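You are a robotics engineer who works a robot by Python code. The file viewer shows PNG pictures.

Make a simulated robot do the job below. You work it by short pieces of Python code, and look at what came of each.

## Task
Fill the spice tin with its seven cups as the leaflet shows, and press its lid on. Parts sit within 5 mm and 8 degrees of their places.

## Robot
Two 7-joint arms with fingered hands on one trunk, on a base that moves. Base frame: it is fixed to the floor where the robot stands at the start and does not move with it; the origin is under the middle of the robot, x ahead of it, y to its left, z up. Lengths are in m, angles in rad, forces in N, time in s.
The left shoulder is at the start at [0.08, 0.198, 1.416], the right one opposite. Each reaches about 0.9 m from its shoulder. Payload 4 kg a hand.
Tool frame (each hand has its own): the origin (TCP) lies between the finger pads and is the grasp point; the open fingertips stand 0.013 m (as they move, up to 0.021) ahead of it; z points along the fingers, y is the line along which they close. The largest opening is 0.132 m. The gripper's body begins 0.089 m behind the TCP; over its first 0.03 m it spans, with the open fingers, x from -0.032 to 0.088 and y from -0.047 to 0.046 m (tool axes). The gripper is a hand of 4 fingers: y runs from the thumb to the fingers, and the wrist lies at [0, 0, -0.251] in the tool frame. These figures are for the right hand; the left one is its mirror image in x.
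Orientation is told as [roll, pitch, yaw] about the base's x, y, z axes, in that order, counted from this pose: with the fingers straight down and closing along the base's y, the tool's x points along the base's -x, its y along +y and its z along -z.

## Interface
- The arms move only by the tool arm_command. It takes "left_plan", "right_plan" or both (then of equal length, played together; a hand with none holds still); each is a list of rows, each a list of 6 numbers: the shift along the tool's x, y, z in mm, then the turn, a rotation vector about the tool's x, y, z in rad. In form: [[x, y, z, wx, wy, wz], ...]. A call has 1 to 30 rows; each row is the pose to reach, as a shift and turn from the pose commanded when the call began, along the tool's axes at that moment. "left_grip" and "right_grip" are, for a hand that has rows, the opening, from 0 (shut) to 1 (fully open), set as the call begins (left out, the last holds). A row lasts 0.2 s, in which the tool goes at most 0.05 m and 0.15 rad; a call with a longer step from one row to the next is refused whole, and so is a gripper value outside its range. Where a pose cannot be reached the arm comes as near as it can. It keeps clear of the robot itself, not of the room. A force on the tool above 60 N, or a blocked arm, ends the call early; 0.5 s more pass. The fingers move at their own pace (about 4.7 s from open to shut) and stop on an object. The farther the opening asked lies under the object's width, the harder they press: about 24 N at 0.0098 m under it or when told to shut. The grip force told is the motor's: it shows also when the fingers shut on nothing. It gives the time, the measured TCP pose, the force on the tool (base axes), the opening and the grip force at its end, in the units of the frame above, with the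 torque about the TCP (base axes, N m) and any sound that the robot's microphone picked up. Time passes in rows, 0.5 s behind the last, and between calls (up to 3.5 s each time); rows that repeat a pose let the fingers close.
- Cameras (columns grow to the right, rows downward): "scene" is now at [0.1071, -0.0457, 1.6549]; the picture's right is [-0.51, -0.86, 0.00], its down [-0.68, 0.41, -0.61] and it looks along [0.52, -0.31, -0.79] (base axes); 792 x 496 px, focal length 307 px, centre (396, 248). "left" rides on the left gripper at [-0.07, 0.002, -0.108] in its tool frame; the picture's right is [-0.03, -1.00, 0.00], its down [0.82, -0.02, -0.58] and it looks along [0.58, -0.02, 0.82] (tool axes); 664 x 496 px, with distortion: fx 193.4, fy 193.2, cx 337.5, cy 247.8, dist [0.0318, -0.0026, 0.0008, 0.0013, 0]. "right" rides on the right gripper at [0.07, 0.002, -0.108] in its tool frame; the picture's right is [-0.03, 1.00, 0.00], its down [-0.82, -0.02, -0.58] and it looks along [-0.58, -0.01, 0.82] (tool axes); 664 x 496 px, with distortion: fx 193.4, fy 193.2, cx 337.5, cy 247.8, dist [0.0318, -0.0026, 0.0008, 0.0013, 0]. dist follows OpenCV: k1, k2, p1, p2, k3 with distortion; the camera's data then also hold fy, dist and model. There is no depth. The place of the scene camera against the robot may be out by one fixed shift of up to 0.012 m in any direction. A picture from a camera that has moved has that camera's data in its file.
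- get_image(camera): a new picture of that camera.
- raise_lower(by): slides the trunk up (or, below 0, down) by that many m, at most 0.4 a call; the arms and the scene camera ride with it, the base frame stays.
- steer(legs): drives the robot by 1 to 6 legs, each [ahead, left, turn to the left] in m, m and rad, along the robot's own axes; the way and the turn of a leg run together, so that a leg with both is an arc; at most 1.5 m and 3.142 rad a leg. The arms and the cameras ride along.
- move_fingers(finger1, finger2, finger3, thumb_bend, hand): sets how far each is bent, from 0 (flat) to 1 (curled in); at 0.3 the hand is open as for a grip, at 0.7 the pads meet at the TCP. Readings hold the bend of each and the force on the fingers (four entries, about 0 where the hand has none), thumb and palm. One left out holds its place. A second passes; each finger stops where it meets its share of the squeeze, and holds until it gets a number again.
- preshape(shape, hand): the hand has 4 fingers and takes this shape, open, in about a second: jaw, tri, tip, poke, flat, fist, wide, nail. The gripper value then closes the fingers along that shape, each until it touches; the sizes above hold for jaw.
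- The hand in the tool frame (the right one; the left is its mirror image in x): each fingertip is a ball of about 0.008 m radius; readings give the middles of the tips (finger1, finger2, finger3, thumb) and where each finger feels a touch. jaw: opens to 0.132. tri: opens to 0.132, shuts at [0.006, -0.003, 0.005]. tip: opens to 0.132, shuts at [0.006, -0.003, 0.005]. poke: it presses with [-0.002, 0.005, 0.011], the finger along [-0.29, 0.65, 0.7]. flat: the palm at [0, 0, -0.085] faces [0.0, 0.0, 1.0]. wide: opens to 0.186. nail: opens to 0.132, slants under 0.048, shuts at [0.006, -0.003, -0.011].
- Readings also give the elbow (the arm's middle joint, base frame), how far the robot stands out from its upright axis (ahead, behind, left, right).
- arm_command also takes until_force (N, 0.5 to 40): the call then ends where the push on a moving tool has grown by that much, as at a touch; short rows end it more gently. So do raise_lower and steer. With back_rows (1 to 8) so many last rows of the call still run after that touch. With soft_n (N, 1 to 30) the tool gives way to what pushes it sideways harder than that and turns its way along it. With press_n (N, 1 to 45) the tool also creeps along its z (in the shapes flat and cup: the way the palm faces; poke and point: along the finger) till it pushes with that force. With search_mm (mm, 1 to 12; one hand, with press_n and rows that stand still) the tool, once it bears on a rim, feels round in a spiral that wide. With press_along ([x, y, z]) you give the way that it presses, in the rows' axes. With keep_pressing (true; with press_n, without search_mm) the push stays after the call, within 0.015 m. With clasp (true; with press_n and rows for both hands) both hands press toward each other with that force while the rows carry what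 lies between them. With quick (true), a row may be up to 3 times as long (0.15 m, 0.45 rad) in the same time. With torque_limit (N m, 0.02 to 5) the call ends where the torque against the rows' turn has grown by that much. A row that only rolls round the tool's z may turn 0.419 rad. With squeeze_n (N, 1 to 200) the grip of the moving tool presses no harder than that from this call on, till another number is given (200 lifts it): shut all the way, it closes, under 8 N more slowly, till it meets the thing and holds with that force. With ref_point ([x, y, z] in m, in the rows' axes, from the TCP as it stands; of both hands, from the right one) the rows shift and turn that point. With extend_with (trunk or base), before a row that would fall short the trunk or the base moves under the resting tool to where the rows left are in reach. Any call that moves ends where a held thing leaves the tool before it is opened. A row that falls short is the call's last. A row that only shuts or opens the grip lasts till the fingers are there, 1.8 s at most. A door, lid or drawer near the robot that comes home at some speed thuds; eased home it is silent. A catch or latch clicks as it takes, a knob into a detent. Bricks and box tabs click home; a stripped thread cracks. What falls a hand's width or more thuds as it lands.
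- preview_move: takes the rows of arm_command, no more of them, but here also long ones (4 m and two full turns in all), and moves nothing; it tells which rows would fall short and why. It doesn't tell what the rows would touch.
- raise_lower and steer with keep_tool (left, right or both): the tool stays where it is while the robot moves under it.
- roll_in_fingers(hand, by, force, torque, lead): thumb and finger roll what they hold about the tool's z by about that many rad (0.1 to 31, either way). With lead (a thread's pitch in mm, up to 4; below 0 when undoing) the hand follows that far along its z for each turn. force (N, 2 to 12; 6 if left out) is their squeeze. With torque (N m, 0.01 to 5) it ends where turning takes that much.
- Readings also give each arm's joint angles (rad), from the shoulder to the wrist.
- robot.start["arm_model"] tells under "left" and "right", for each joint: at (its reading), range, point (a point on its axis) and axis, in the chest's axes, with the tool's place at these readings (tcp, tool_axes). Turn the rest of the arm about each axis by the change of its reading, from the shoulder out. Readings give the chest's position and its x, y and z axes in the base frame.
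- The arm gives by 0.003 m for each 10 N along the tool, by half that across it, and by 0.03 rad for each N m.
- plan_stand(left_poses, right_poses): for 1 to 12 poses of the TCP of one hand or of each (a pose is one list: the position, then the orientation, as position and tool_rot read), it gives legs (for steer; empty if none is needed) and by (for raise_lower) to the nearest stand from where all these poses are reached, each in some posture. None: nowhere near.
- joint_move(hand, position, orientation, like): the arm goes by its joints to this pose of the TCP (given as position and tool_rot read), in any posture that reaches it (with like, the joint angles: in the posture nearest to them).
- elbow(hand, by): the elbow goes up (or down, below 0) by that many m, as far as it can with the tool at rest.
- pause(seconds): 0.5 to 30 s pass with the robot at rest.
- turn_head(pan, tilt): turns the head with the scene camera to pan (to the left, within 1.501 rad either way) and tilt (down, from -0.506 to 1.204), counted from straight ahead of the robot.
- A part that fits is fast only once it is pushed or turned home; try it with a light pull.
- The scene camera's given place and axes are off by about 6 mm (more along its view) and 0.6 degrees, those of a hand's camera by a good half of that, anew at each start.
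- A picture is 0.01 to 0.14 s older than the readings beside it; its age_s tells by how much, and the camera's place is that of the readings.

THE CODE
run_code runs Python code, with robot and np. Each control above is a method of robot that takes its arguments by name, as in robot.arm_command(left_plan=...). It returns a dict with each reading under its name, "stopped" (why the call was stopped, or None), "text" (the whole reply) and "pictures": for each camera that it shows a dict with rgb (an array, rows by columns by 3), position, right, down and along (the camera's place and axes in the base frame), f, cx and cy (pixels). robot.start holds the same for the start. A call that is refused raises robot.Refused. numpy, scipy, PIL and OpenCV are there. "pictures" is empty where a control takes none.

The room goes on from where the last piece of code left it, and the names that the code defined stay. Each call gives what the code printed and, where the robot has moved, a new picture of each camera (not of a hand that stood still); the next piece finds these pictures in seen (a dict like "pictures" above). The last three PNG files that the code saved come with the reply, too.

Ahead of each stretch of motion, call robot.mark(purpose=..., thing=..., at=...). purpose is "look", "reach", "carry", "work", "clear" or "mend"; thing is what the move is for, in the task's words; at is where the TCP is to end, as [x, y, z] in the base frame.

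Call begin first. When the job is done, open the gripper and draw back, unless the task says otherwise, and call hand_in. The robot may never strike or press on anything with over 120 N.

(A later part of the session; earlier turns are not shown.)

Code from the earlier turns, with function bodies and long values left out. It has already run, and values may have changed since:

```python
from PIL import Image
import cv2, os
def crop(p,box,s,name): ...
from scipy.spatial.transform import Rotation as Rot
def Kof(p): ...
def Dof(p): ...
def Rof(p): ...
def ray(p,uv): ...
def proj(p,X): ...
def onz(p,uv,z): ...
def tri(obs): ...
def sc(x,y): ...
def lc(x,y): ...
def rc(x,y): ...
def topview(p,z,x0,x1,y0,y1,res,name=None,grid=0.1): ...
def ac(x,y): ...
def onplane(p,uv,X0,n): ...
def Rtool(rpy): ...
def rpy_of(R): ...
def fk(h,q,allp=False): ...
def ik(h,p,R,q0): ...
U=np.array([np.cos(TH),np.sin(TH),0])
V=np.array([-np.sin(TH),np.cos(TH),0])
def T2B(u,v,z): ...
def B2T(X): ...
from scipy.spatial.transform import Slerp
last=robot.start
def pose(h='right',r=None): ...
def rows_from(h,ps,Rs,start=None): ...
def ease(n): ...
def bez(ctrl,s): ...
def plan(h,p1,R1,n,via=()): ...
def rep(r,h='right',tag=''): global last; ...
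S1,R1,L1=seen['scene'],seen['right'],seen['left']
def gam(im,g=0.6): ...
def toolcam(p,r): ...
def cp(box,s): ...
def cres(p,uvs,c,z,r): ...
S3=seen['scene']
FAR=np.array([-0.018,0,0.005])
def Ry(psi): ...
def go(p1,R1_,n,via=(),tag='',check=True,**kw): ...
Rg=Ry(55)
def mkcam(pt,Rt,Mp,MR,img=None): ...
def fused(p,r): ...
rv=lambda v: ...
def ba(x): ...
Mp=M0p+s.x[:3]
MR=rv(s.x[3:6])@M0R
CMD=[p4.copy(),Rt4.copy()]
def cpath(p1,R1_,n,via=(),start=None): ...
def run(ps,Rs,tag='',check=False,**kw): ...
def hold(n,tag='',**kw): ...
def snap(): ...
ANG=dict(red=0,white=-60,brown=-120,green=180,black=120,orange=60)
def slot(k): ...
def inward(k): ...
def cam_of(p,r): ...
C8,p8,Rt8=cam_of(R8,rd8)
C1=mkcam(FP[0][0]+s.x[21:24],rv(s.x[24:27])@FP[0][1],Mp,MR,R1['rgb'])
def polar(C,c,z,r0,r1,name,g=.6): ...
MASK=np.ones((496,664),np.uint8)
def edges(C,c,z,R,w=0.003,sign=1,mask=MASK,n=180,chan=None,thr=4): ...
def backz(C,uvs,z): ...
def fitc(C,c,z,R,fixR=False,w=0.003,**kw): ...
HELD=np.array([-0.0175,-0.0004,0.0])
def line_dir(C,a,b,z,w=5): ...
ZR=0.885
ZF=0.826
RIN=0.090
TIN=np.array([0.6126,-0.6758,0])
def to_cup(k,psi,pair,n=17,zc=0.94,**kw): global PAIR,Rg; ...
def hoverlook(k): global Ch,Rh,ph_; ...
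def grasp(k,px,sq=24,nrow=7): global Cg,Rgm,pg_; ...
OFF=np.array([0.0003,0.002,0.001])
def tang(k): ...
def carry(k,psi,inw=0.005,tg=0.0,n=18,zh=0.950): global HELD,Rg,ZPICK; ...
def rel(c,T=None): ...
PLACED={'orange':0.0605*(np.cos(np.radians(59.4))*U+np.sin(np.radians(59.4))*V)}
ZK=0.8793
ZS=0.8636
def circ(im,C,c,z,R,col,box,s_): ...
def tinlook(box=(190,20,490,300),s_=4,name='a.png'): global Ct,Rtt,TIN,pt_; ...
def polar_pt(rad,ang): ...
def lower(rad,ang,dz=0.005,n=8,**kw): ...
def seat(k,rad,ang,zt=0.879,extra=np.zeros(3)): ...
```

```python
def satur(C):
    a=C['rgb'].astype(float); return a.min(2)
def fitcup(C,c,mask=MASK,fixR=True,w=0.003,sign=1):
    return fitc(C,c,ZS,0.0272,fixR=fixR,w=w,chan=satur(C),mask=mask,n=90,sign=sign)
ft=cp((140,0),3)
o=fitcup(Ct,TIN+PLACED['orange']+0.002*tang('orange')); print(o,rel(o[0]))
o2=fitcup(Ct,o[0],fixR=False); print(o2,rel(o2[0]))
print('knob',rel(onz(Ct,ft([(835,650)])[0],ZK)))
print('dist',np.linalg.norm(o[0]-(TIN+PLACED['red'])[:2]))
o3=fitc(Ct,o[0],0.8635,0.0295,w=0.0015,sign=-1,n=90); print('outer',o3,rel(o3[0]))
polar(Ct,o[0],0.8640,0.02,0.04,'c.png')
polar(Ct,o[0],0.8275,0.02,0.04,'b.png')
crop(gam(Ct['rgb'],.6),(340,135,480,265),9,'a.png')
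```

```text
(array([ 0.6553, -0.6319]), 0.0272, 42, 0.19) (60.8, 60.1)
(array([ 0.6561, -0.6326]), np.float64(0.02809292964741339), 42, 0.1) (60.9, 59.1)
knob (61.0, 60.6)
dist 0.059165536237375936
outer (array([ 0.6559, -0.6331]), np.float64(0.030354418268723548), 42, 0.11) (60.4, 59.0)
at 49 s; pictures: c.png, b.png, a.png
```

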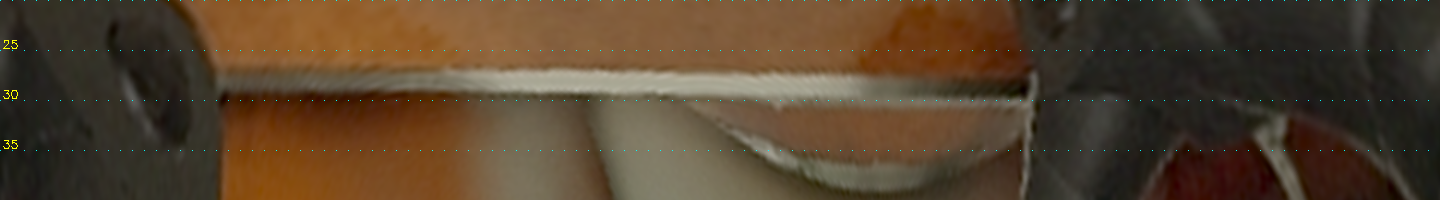

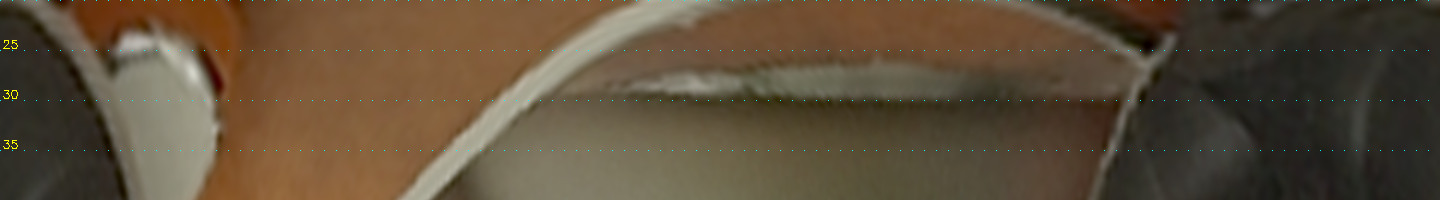

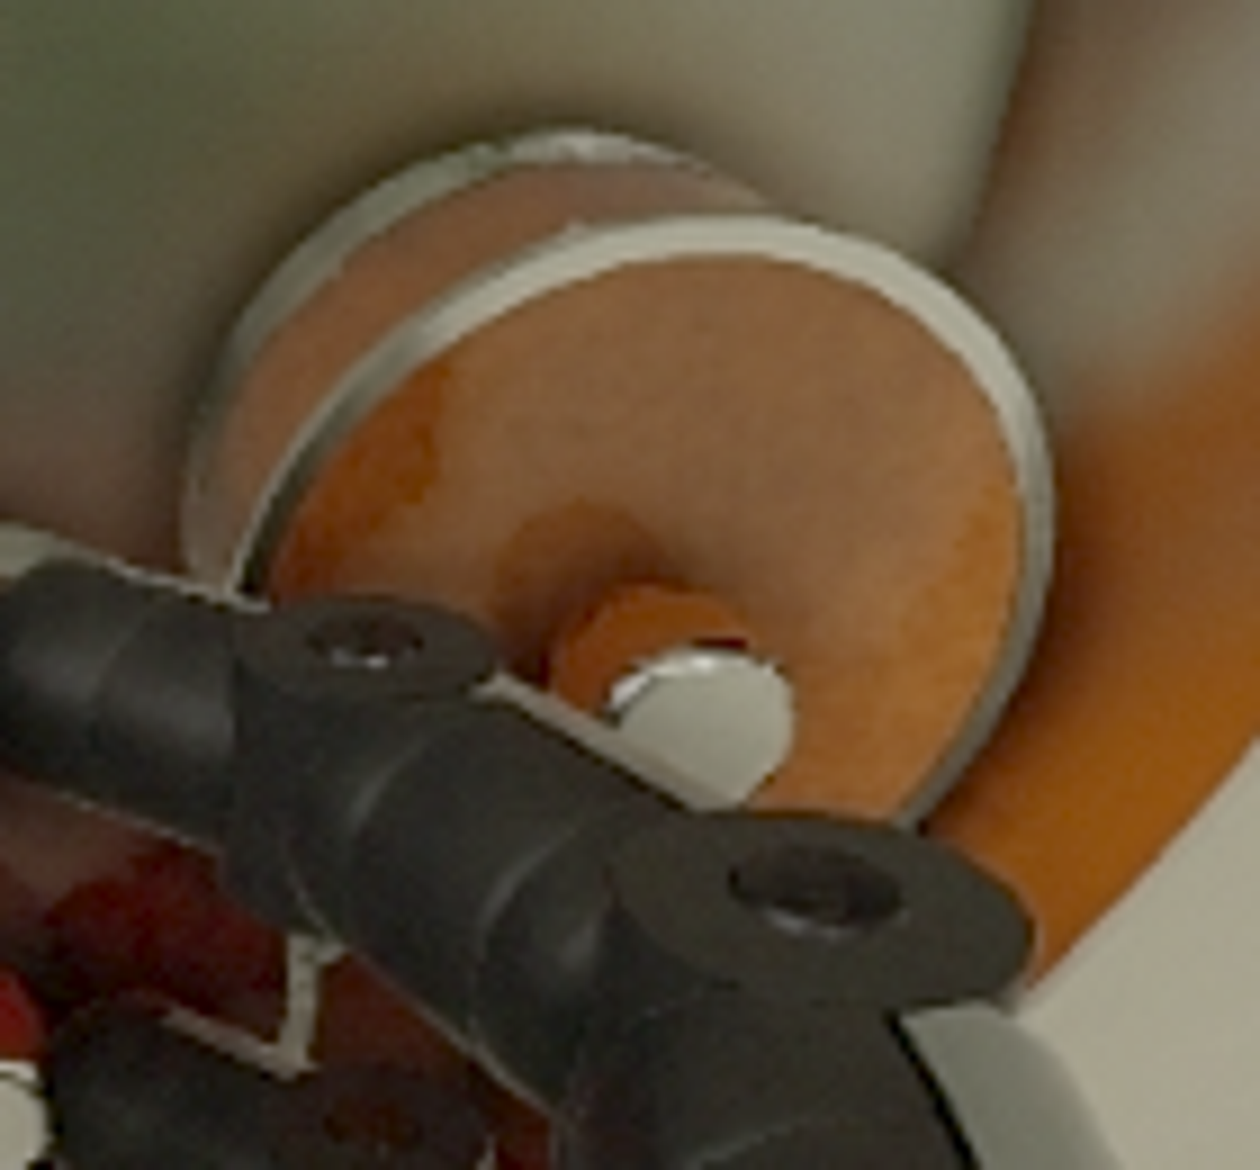

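```python
ZS=0.8655; ZK=0.8805
def release(k):
    robot.mark(purpose="clear",thing=k+" cup",at=list(map(float,CMD[0]+[0,0,0.03])))
    r=hold(1,tag='open',right_grip=0.18); print(r.get('right_touch'))
    i=1 if PAIR is FAR else 0
    assert abs(r['right_fingertips'][i][1])>0.018 and max(r['right_finger forces'])<2.5
release('red')
Crel=cam_of(snap(),last)[0]
PLACED['orange']=polar_pt(60,60)-TIN
CMD[0]=CMD[0]+[0,0.0028,0.0012]; OFF=np.zeros(3)
r=to_cup('white',-10,FAR,n=19); hoverlook('white'); print(r['stands out'])
crop(gam(Crel['rgb'],.6),(270,135,480,305),6,'b.png')
```

```text
open t 49.9 stopped None
   position [0.6553, -0.6837, 0.8789]
   tool_rot [-0.003, 0.009, -0.284]
   contact_force [0.0, -0.5, 0.3]
   width 0.0236
   grasp_force 0.0
   finger forces [0.1, 0.0, 0.0, 0.0, 0.1, 0.0]
   fingertips [[0.0177, 0.02, 0.0071], [-0.0178, 0.0193, 0.0051], [-0.0181, -0.0198, 0.0047], [0.0183, -0.0197, 0.0046]]
   joint angles [1.25, 0.696, 0.333, 0.656, 2.429, 2.086, 0.33]
   read-cmd mm [1.1 3.2 2.2] rot [-0.0004  0.0095  0.0004] chest z 1.3169 []
None
[[0.794, -0.515, 0.888], [0.794, -0.515, 0.906], [0.794, -0.513, 0.923], [0.796, -0.497, 0.937], [0.798, -0.471, 0.943], [0.801, -0.439, 0.947], [0.804, -0.403, 0.948], [0.807, -0.364, 0.949], [0.811, -0.323, 0.949], [0.815, -0.279, 0.948], [0.819, -0.235, 0.947], [0.822, -0.191, 0.946], [0.826, -0.147, 0.944], [0.83, -0.106, 0.942], [0.833, -0.067, 0.94], [0.837, -0.032, 0.937], [0.839, -0.0, 0.933], [0.842, 0.026, 0.929], [0.843, 0.046, 0.924], [0.844, 0.058, 0.914], [0.844, 0.059, 0.904], [0.844, 0.059, 0.9]]
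to white t 55.2 stopped None
   position [0.8355, -0.1369, 0.9005]
   tool_rot [-0.004, 0.0, -0.406]
   contact_force [0.1, -0.9, 0.3]
   width 0.0237
   grasp_force 0.1
   finger forces [0.0, 0.1, 0.1, 0.0, 0.0, 0.1]
   fingertips [[0.0177, 0.02, 0.0071], [-0.0178, 0.0193, 0.0051], [-0.0181, -0.0198, 0.0047], [0.0183, -0.0197, 0.0046]]
   joint angles [0.218, 0.829, 0.124, 0.794, 2.379, 2.173, 1.431]
   read-cmd mm [ 0.1 -0.3  0.6] rot [-0.0037  0.0016  0.0005] chest z 1.3171 []
pred [540.2163 747.0009] fused [ 0.836  -0.1371  0.9001]
[0.72, 0.275, 0.599, 0.386]
at 55 s; pictures: scene, right, a.png, b.png
```

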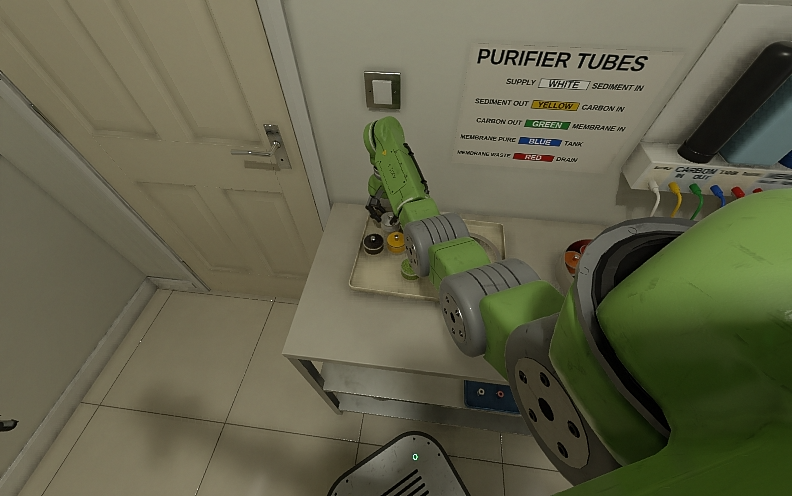

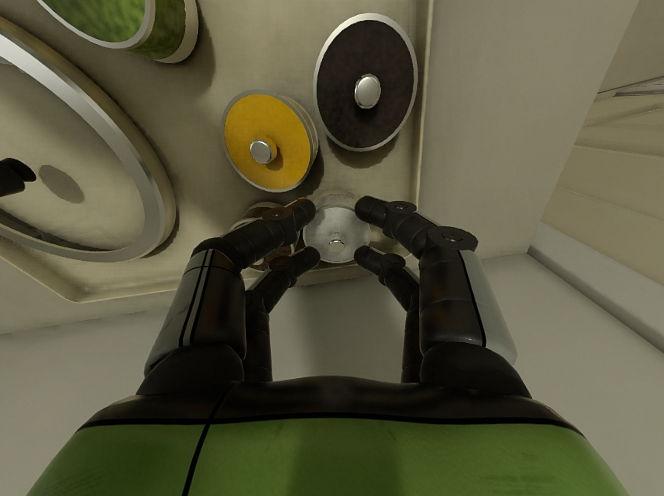

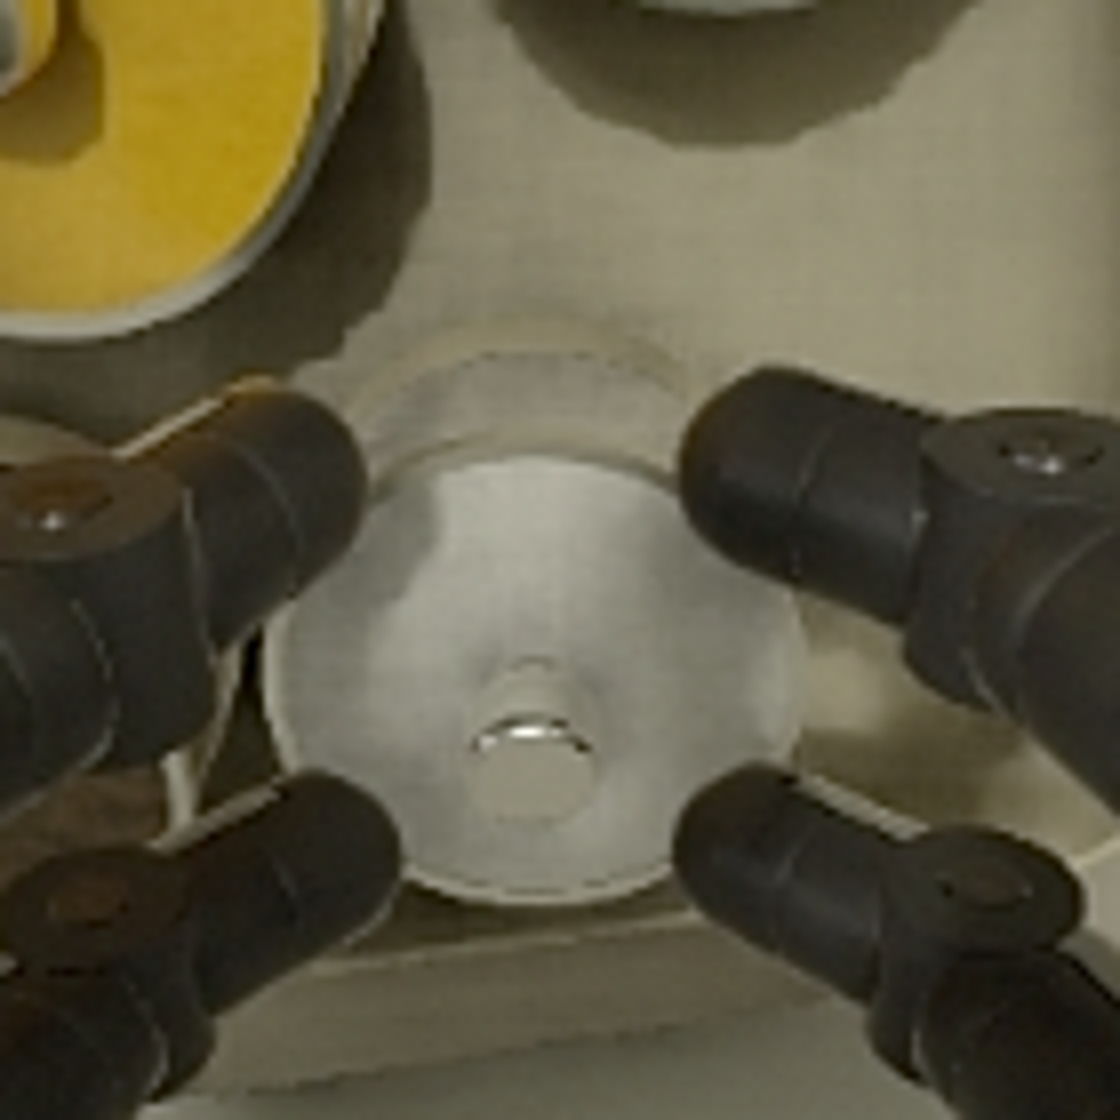

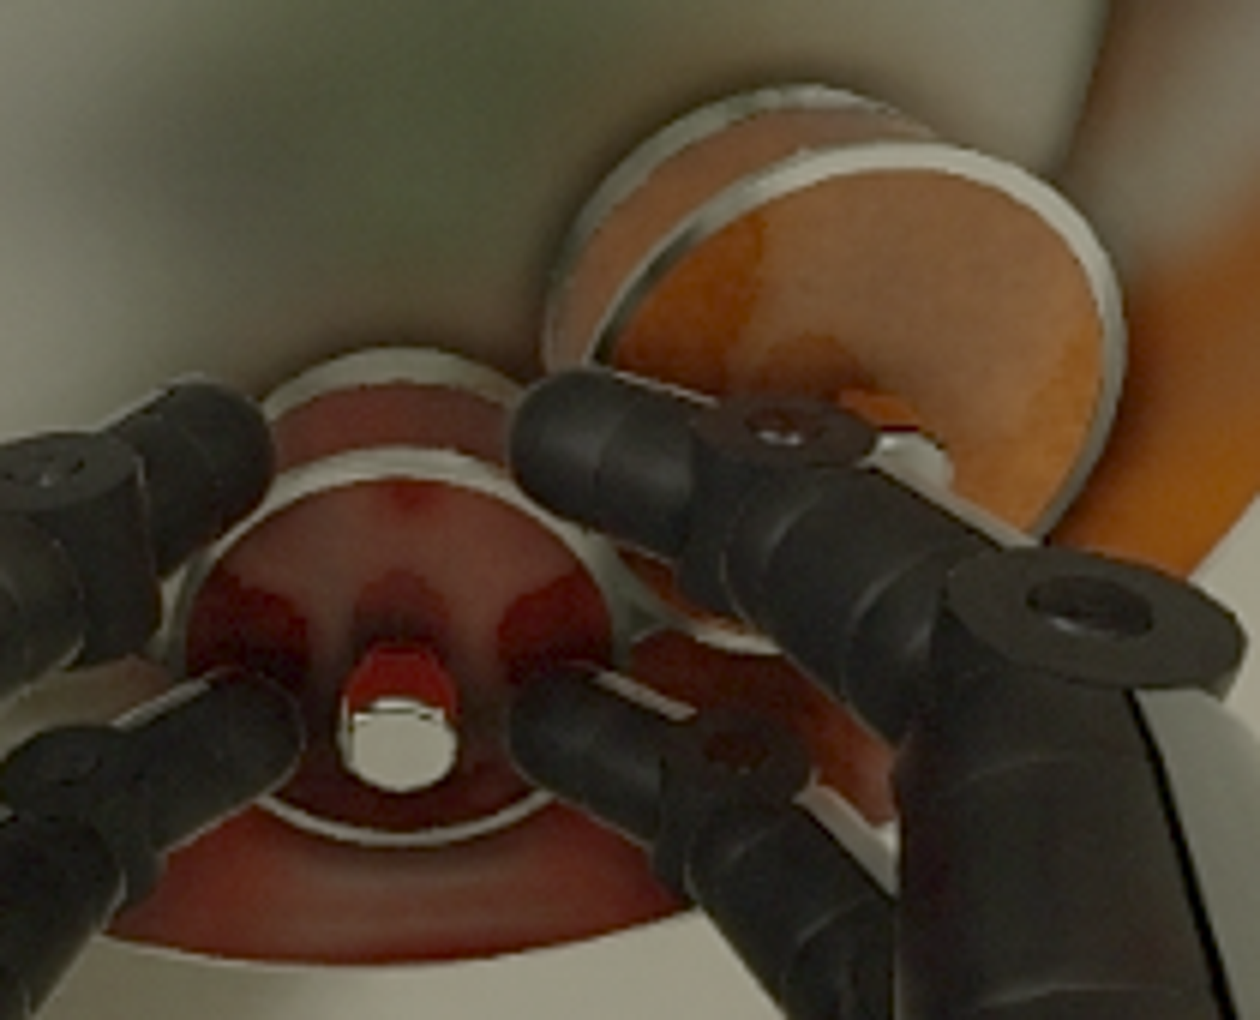

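```python
GD=0.0037; Cwh=Ch
grasp('white',(533,777))
```

```text
knob [ 0.855  -0.1459  0.8789] was [ 0.852  -0.1437  0.8789]
down t 56.6 stopped None
   position [0.8379, -0.1396, 0.8789]
   tool_rot [-0.004, 0.0, -0.406]
   contact_force [-0.7, -0.2, -0.6]
   width 0.0237
   grasp_force 0.0
   finger forces [0.1, 0.0, 0.0, 0.0, 0.0, 0.1]
   fingertips [[0.0177, 0.02, 0.0071], [-0.0178, 0.0193, 0.0051], [-0.0181, -0.0198, 0.0047], [0.0183, -0.0197, 0.0046]]
   joint angles [0.223, 0.855, 0.07, 0.757, 2.438, 2.073, 1.485]
   read-cmd mm [-0.3 -1.3 -1.1] rot [-0.0037  0.0016  0.0005] chest z 1.3171 []
left over [0.0007 0.0007 0.0013]
close t 58.4 stopped None
   position [0.8375, -0.1378, 0.8802]
   tool_rot [-0.004, 0.0, -0.406]
   contact_force [-0.1, 0.3, 0.6]
   width 0.005
   grasp_force 2.8
   finger forces [0.0, 3.3, 3.7, 0.0, 0.1, 0.0]
   fingertips [[0.0177, 0.0056, 0.0037], [-0.018, 0.0134, 0.0052], [-0.0181, -0.0131, 0.0065], [0.0179, -0.0068, 0.0045]]
   joint angles [0.222, 0.86, 0.068, 0.754, 2.438, 2.073, 1.487]
   read-cmd mm [-1.3 -0.1 -1. ] rot [-0.0037  0.0016  0.0005] chest z 1.3171 []
now [ 0.8385 -0.1387  0.8798] [ 0.0003 -0.0001  0.0004] [None, [-0.0173, 0.0067, 0.0052], [-0.0186, -0.0073, 0.006], None]
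at 58 s; pictures: scene, right, b.png, a.png
```

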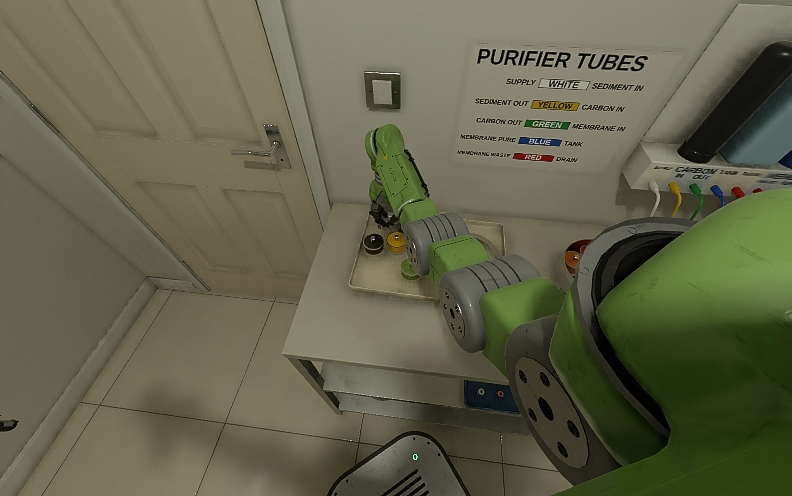

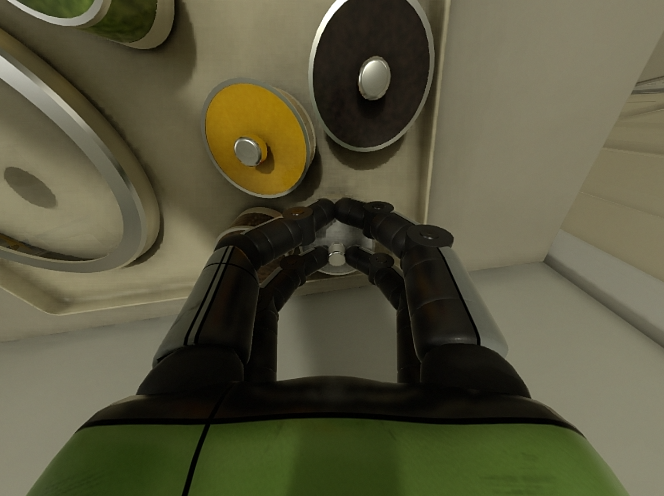

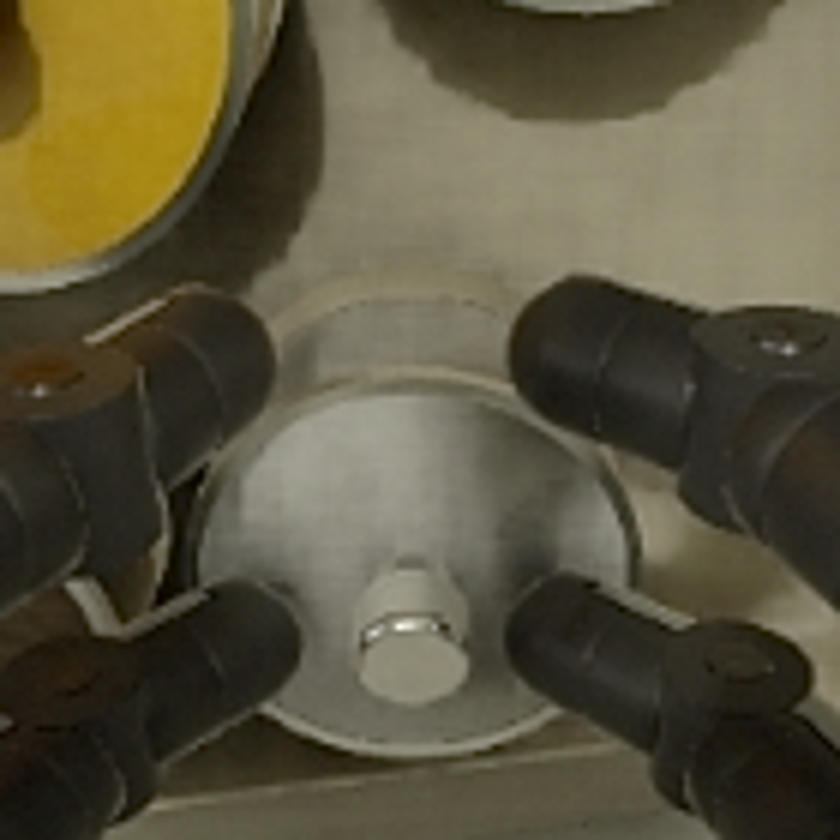

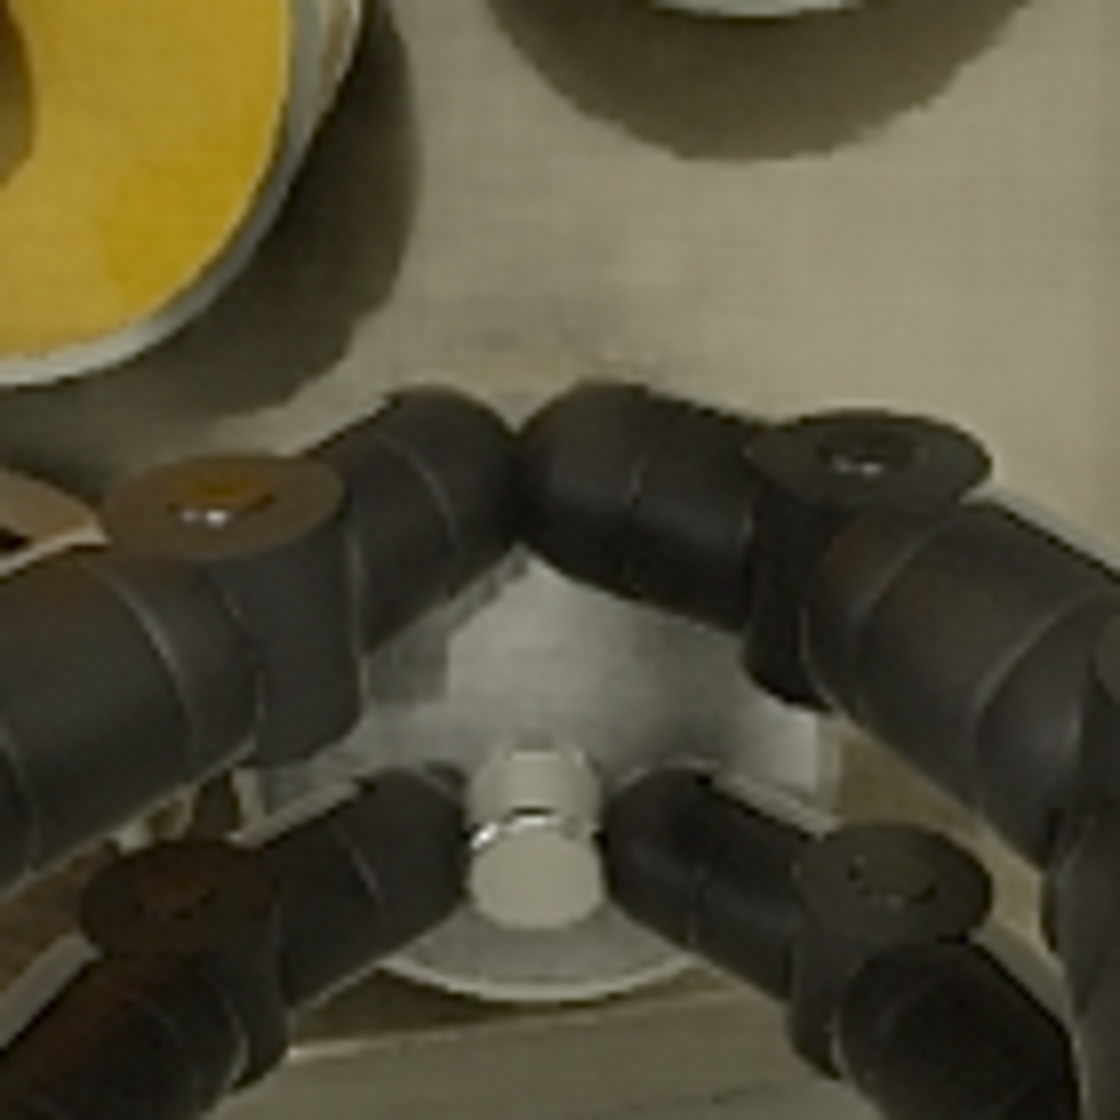

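```python
crop(S1,(460,20,580,170),6,'a.png'); crop(S3,(605,20,792,220),4,'b.png'); crop(R1,(0,240,120,380),6,'c.png')
print(B2T(onz(C8,(177.5,49),0.824)))
```

```text
[ 0.8151 -0.6542  0.824 ]
at 58 s; pictures: a.png, b.png, c.png
```

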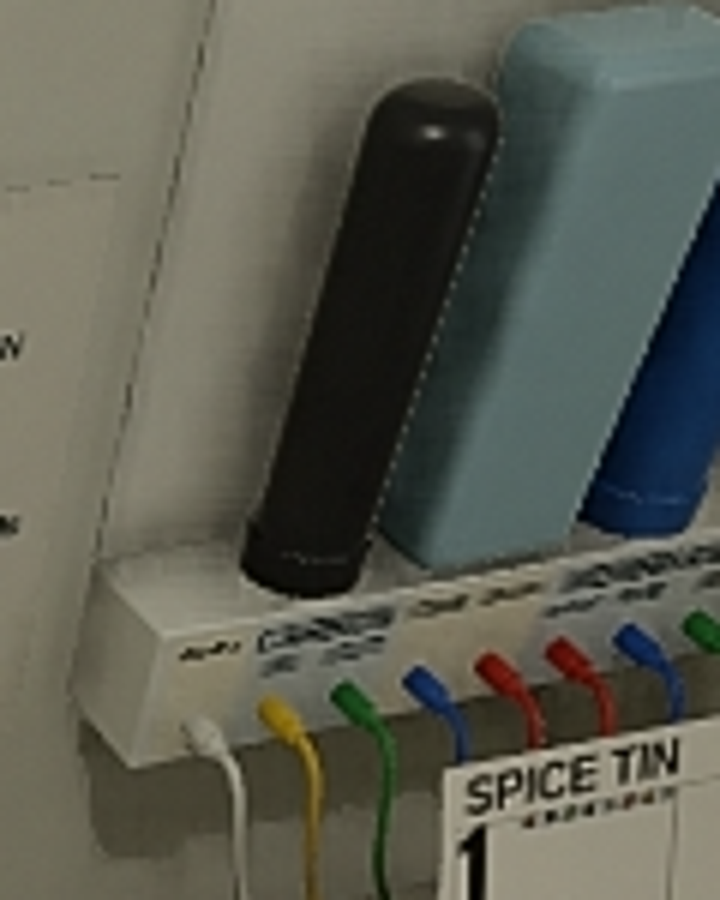

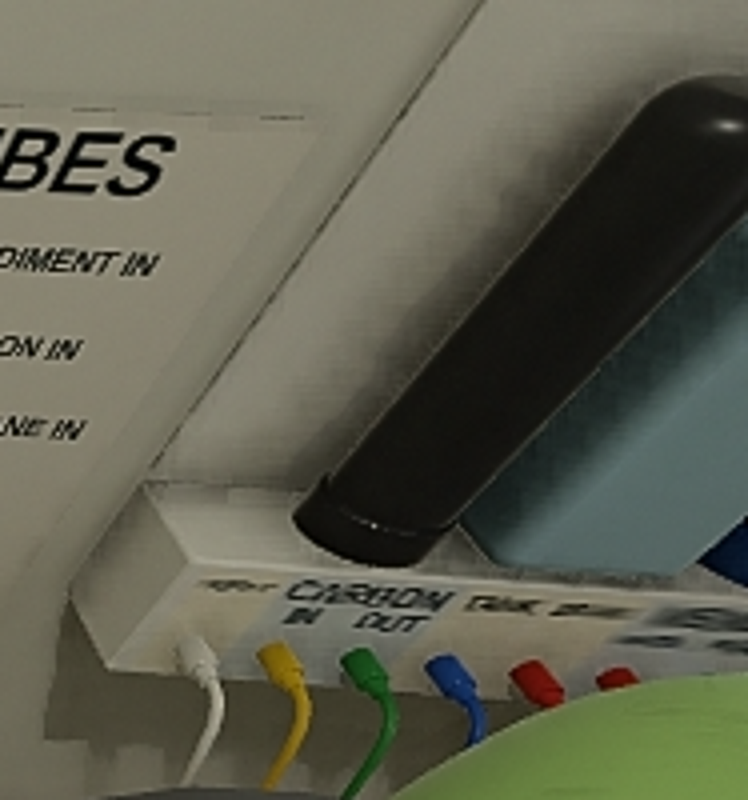

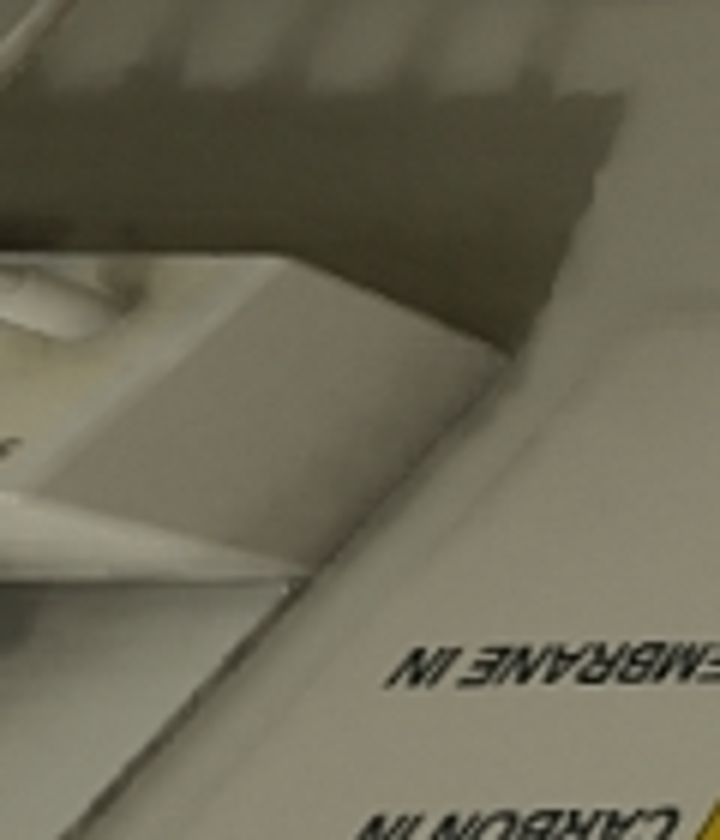

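```python
fA=cp((460,20),6);fB=cp((605,20),4);fC=cp((0,240),6)
cs=[]
for a,b,c in (((160,637),(190,560),(25,492)),((132,768),(108,668),(285,257)),((72,695),(72,595),(515,358))):
    X,e=tri([(S1,fA([a])[0]),(S3,fB([b])[0]),(C1,fC([c])[0])]); print(B2T(X),e); cs.append(B2T(X))
dist=np.linalg.norm(cs[0][:2]-[0.775,-0.553]); print(dist)
assert dist>0.095
r=carry('white',-55,inw=0.004,tg=-0.005,n=20); tinlook()
for k in PLACED:
    try: o=fitcup(Ct,TIN+PLACED[k],fixR=False); print(k,o,rel(o[0]))
    except Exception as ex: print(k,'-')
```

```text
[ 0.9378 -0.6001  1.0888] [2.3, 1.6, 0.9]
[ 0.9406 -0.605   1.0011] [2.7, 1.4, 1.4]
[ 1.03   -0.6103  0.9964] [3.8, 2.7, 6.0]
0.16944588993802892
[[0.848, 0.059, 0.886], [0.848, 0.059, 0.898], [0.848, 0.059, 0.916], [0.848, 0.059, 0.936], [0.847, 0.054, 0.951], [0.845, 0.034, 0.959], [0.841, 0.009, 0.963], [0.837, -0.021, 0.965], [0.833, -0.055, 0.966], [0.828, -0.093, 0.966], [0.823, -0.132, 0.967], [0.817, -0.174, 0.966], [0.811, -0.217, 0.966], [0.806, -0.261, 0.965], [0.8, -0.304, 0.964], [0.794, -0.345, 0.963], [0.789, -0.385, 0.962], [0.784, -0.422, 0.961], [0.78, -0.456, 0.96], [0.776, -0.485, 0.958], [0.773, -0.51, 0.956], [0.77, -0.53, 0.955], [0.768, -0.545, 0.953], [0.767, -0.554, 0.95]]
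carry white t 63.7 stopped None
   position [0.6195, -0.7159, 0.9502]
   tool_rot [-0.002, 0.004, -1.19]
   contact_force [-0.4, 0.0, -1.1]
   width 0.0031
   grasp_force 3.3
   finger forces [0.0, 3.4, 3.4, 0.1, 0.0, 0.0]
   fingertips [[0.0182, 0.0073, 0.0046], [-0.018, 0.0134, 0.0052], [-0.0181, -0.0131, 0.0065], [0.0177, -0.0072, 0.0052]]
   joint angles [1.333, 0.738, 0.325, 0.824, 2.215, 2.424, 0.934]
   read-cmd mm [ 0.5 -0.7  0.2] rot [0.003  0.0033 0.0019] chest z 1.3178 []
tin [ 0.6128 -0.6764] R 0.0902 dz -0.0004 86 0.09 tcp [ 0.62   -0.7157  0.95  ]
floor (array([ 0.6157, -0.6768]), 0.09, 97, 0.56)
held at (57.3, -63.4)
orange knob pred [917. 374.]
red knob pred [837. 689.]
orange (array([ 0.6538, -0.6326]), np.float64(0.027010169039348157), 90, 0.1) (59.9, 60.2)
red (array([ 0.6697, -0.6882]), np.float64(0.027019791182870713), 55, 0.1) (58.1, 1.6)
at 64 s; pictures: scene, right, a.png, b.png
```

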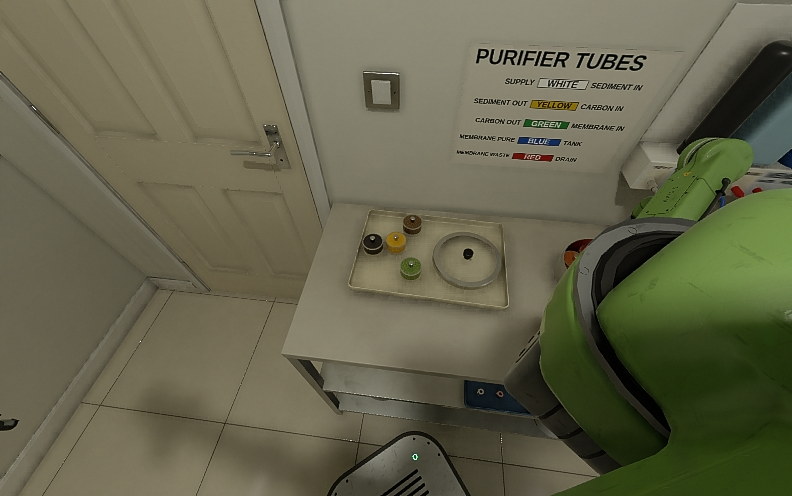

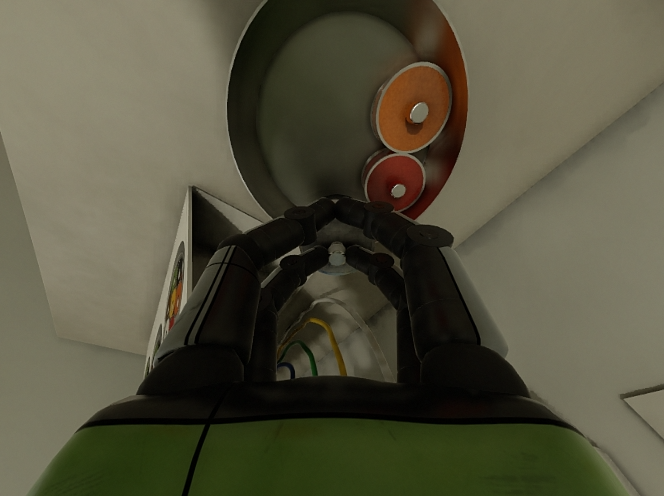

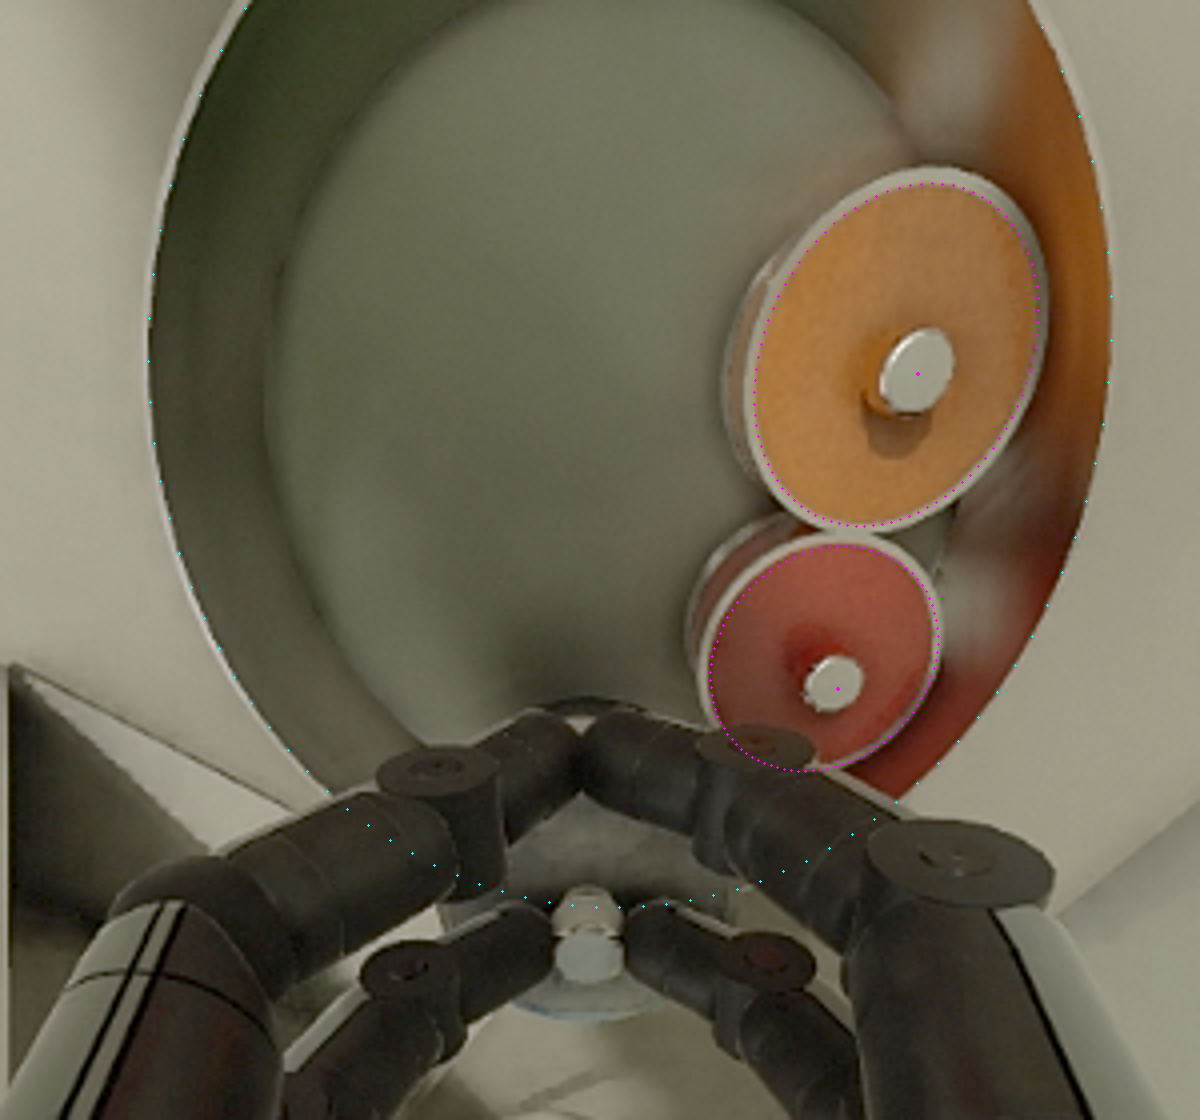

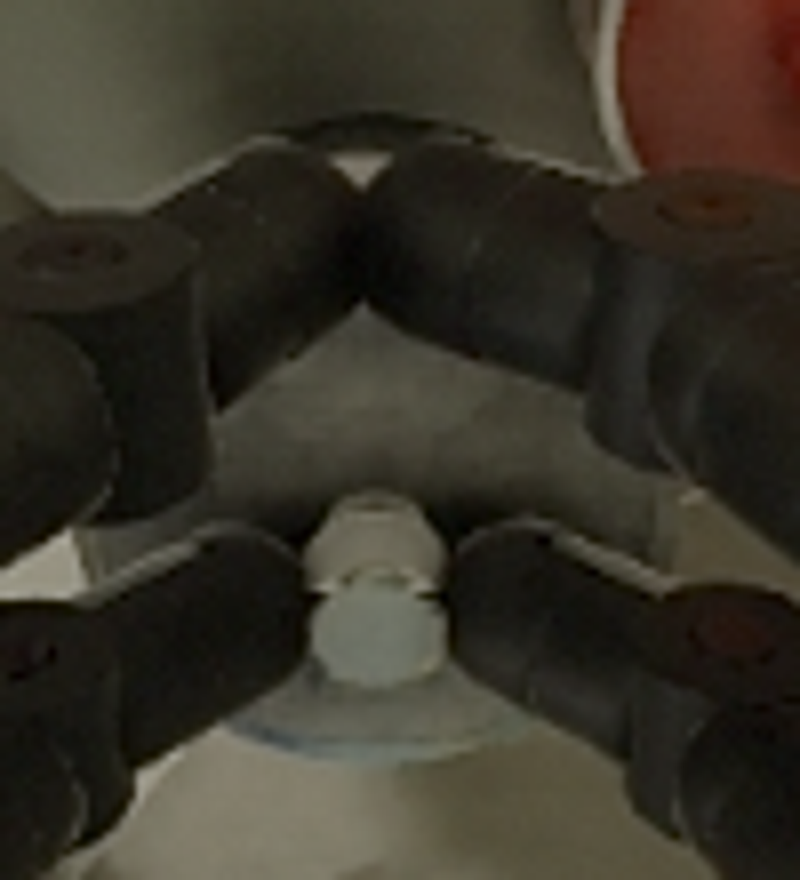

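```python
def update(keys=None,sign=None):
    for k in (keys or PLACED):
        try:
            o=fitc(Ct,TIN+PLACED[k],ZS,0.027,w=0.0025,chan=satur(Ct),n=90,sign=-1 if k=='white' else 1,thr=3)
            print(k,round(o[1],4),o[2:],rel(o[0]))
            if o[2]>=45 and abs(o[1]-0.027)<0.0006: PLACED[k]=np.r_[o[0]-TIN[:2],0]
        except Exception as ex: print(k,'-')
update()
r=lower(57.3,-63.6); update()
```

```text
orange 0.027 (90, 0.1) (59.9, 60.2)
red 0.027 (55, 0.1) (58.1, 1.6)
d [-0.0002 -0.0001 -0.0652]
lower t 67.8 stopped None
   position [0.6184, -0.7144, 0.8856]
   tool_rot [-0.006, 0.002, -1.19]
   contact_force [0.4, 0.4, -1.2]
   width 0.0031
   grasp_force 2.5
   finger forces [0.0, 3.2, 3.3, 0.0, 0.0, 0.0]
   fingertips [[0.0182, 0.0073, 0.0046], [-0.018, 0.0134, 0.0052], [-0.0181, -0.0131, 0.0065], [0.0177, -0.0072, 0.0052]]
   joint angles [1.332, 0.747, 0.173, 0.826, 2.377, 2.176, 1.101]
   read-cmd mm [-0.4  0.8  0.8] rot [-0.0004  0.0063  0.0019] chest z 1.3178 []
tin [ 0.6125 -0.6765] R 0.0896 dz 0.0005 63 0.0 tcp [ 0.6192 -0.7144  0.8863]
floor (array([ 0.6145, -0.6777]), 0.09, 66, 0.51)
held at (55.8, -63.6)
orange knob pred [973. 353.]
red knob pred [848. 677.]
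orange 0.0271 (90, 0.1) (59.9, 60.2)
red 0.027 (37, 0.0) (58.0, 1.5)
at 68 s; pictures: scene, right, a.png, b.png
```

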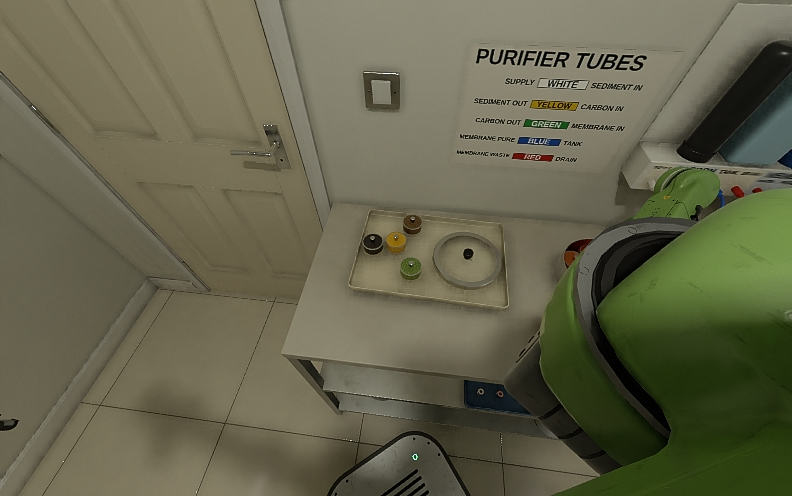

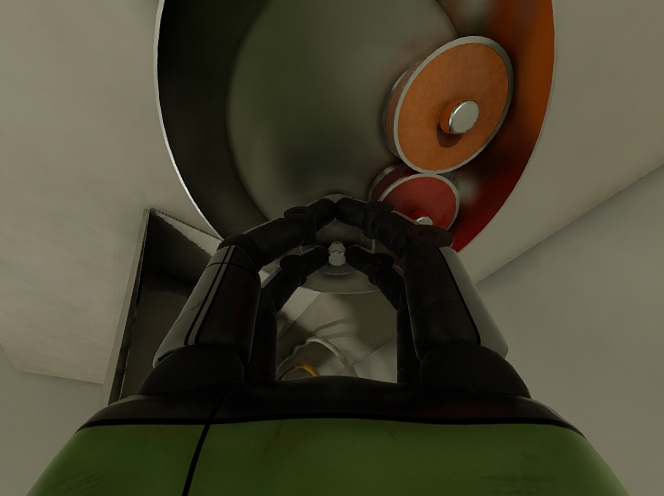

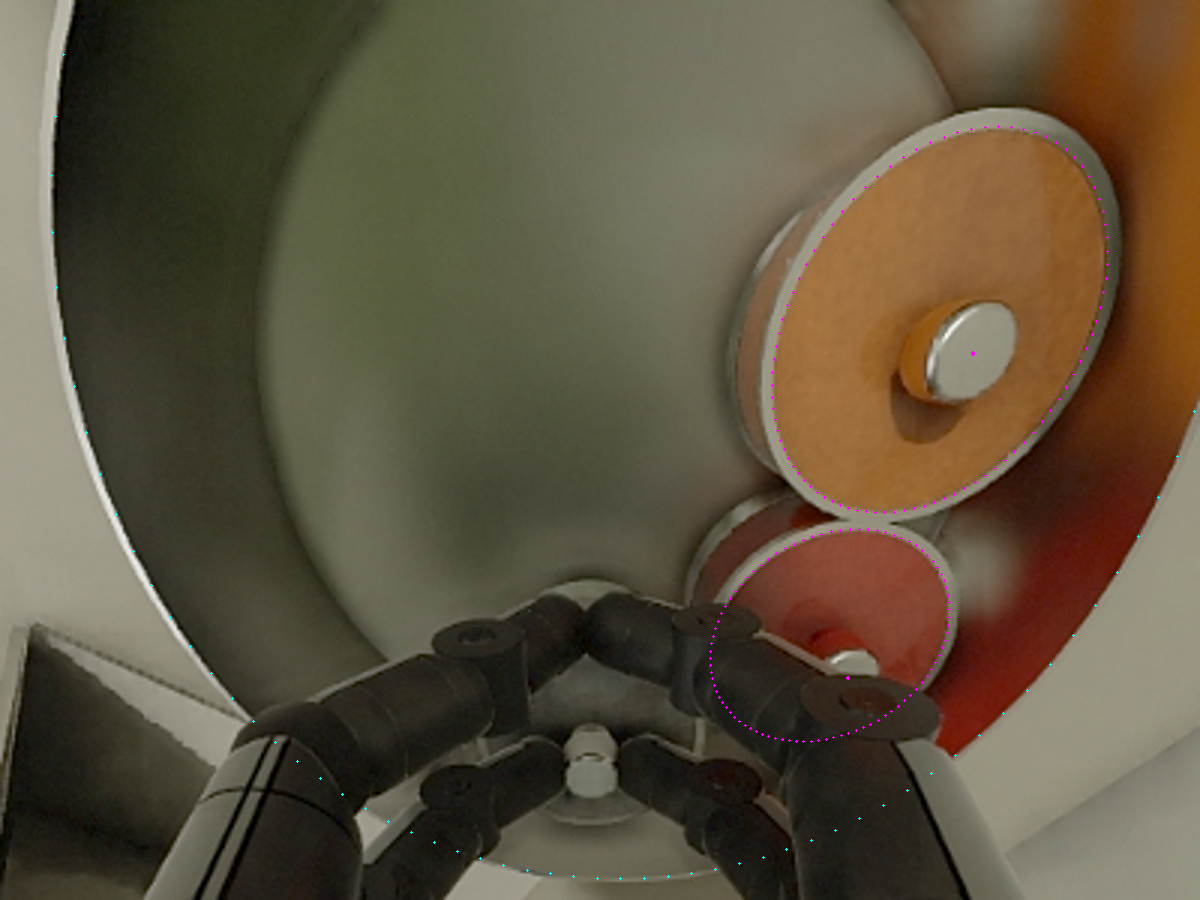

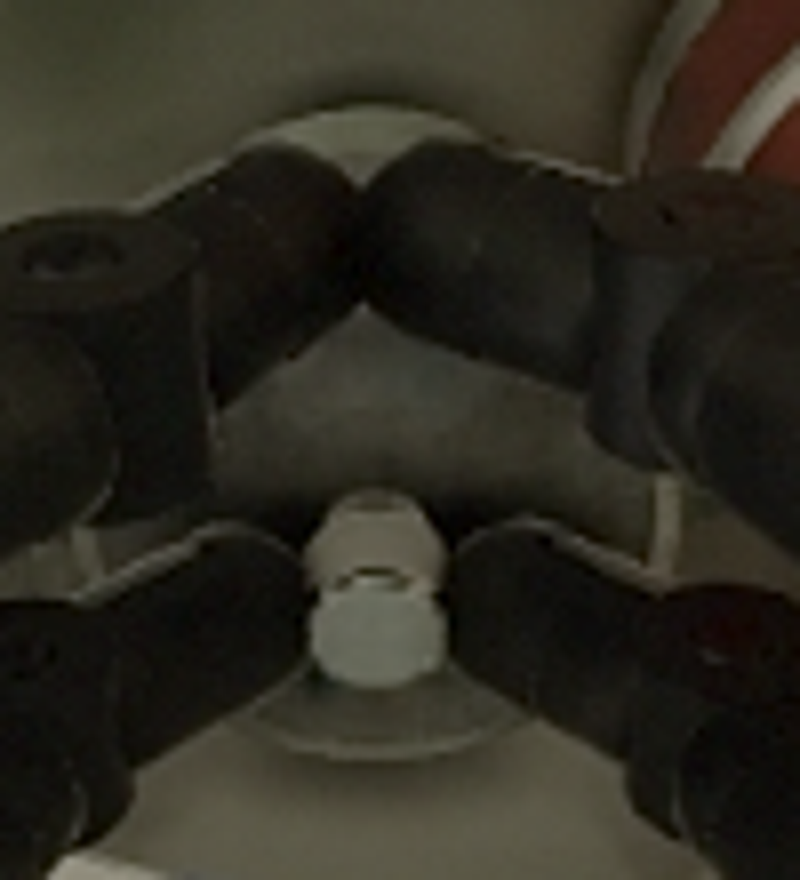

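```python
r=seat('white',61.3,-59.2,zt=ZPICK+0.0007); update(['orange','red'])
```

```text
d [ 0.0058 -0.0041  0.    ] 0.005759708797184904
set t 69.7 stopped None
   position [0.6246, -0.7188, 0.8794]
   tool_rot [-0.006, 0.0, -1.19]
   contact_force [-0.2, 0.4, 2.2]
   width 0.0031
   grasp_force 3.0
   finger forces [0.0, 3.7, 3.7, 0.0, 0.0, 0.0]
   fingertips [[0.0182, 0.0073, 0.0046], [-0.018, 0.0134, 0.0052], [-0.0175, -0.0127, 0.0047], [0.0177, -0.0072, 0.0052]]
   joint angles [1.328, 0.801, 0.126, 0.777, 2.417, 2.107, 1.145]
   read-cmd mm [0.  0.5 0.4] rot [-0.0022  0.0056  0.0019] chest z 1.3175 []
tin [ 0.6123 -0.6766] R 0.0889 dz 0.0013 59 0.0 tcp [ 0.6247 -0.7189  0.8807]
floor (array([ 0.6139, -0.6774]), 0.09, 60, 0.97)
held at (61.6, -59.3)
orange knob pred [983. 302.]
red knob pred [846. 664.]
orange 0.0271 (90, 0.09) (59.9, 60.1)
red 0.0272 (40, 0.01) (58.2, 1.2)
at 70 s; pictures: scene, right, a.png, b.png
```

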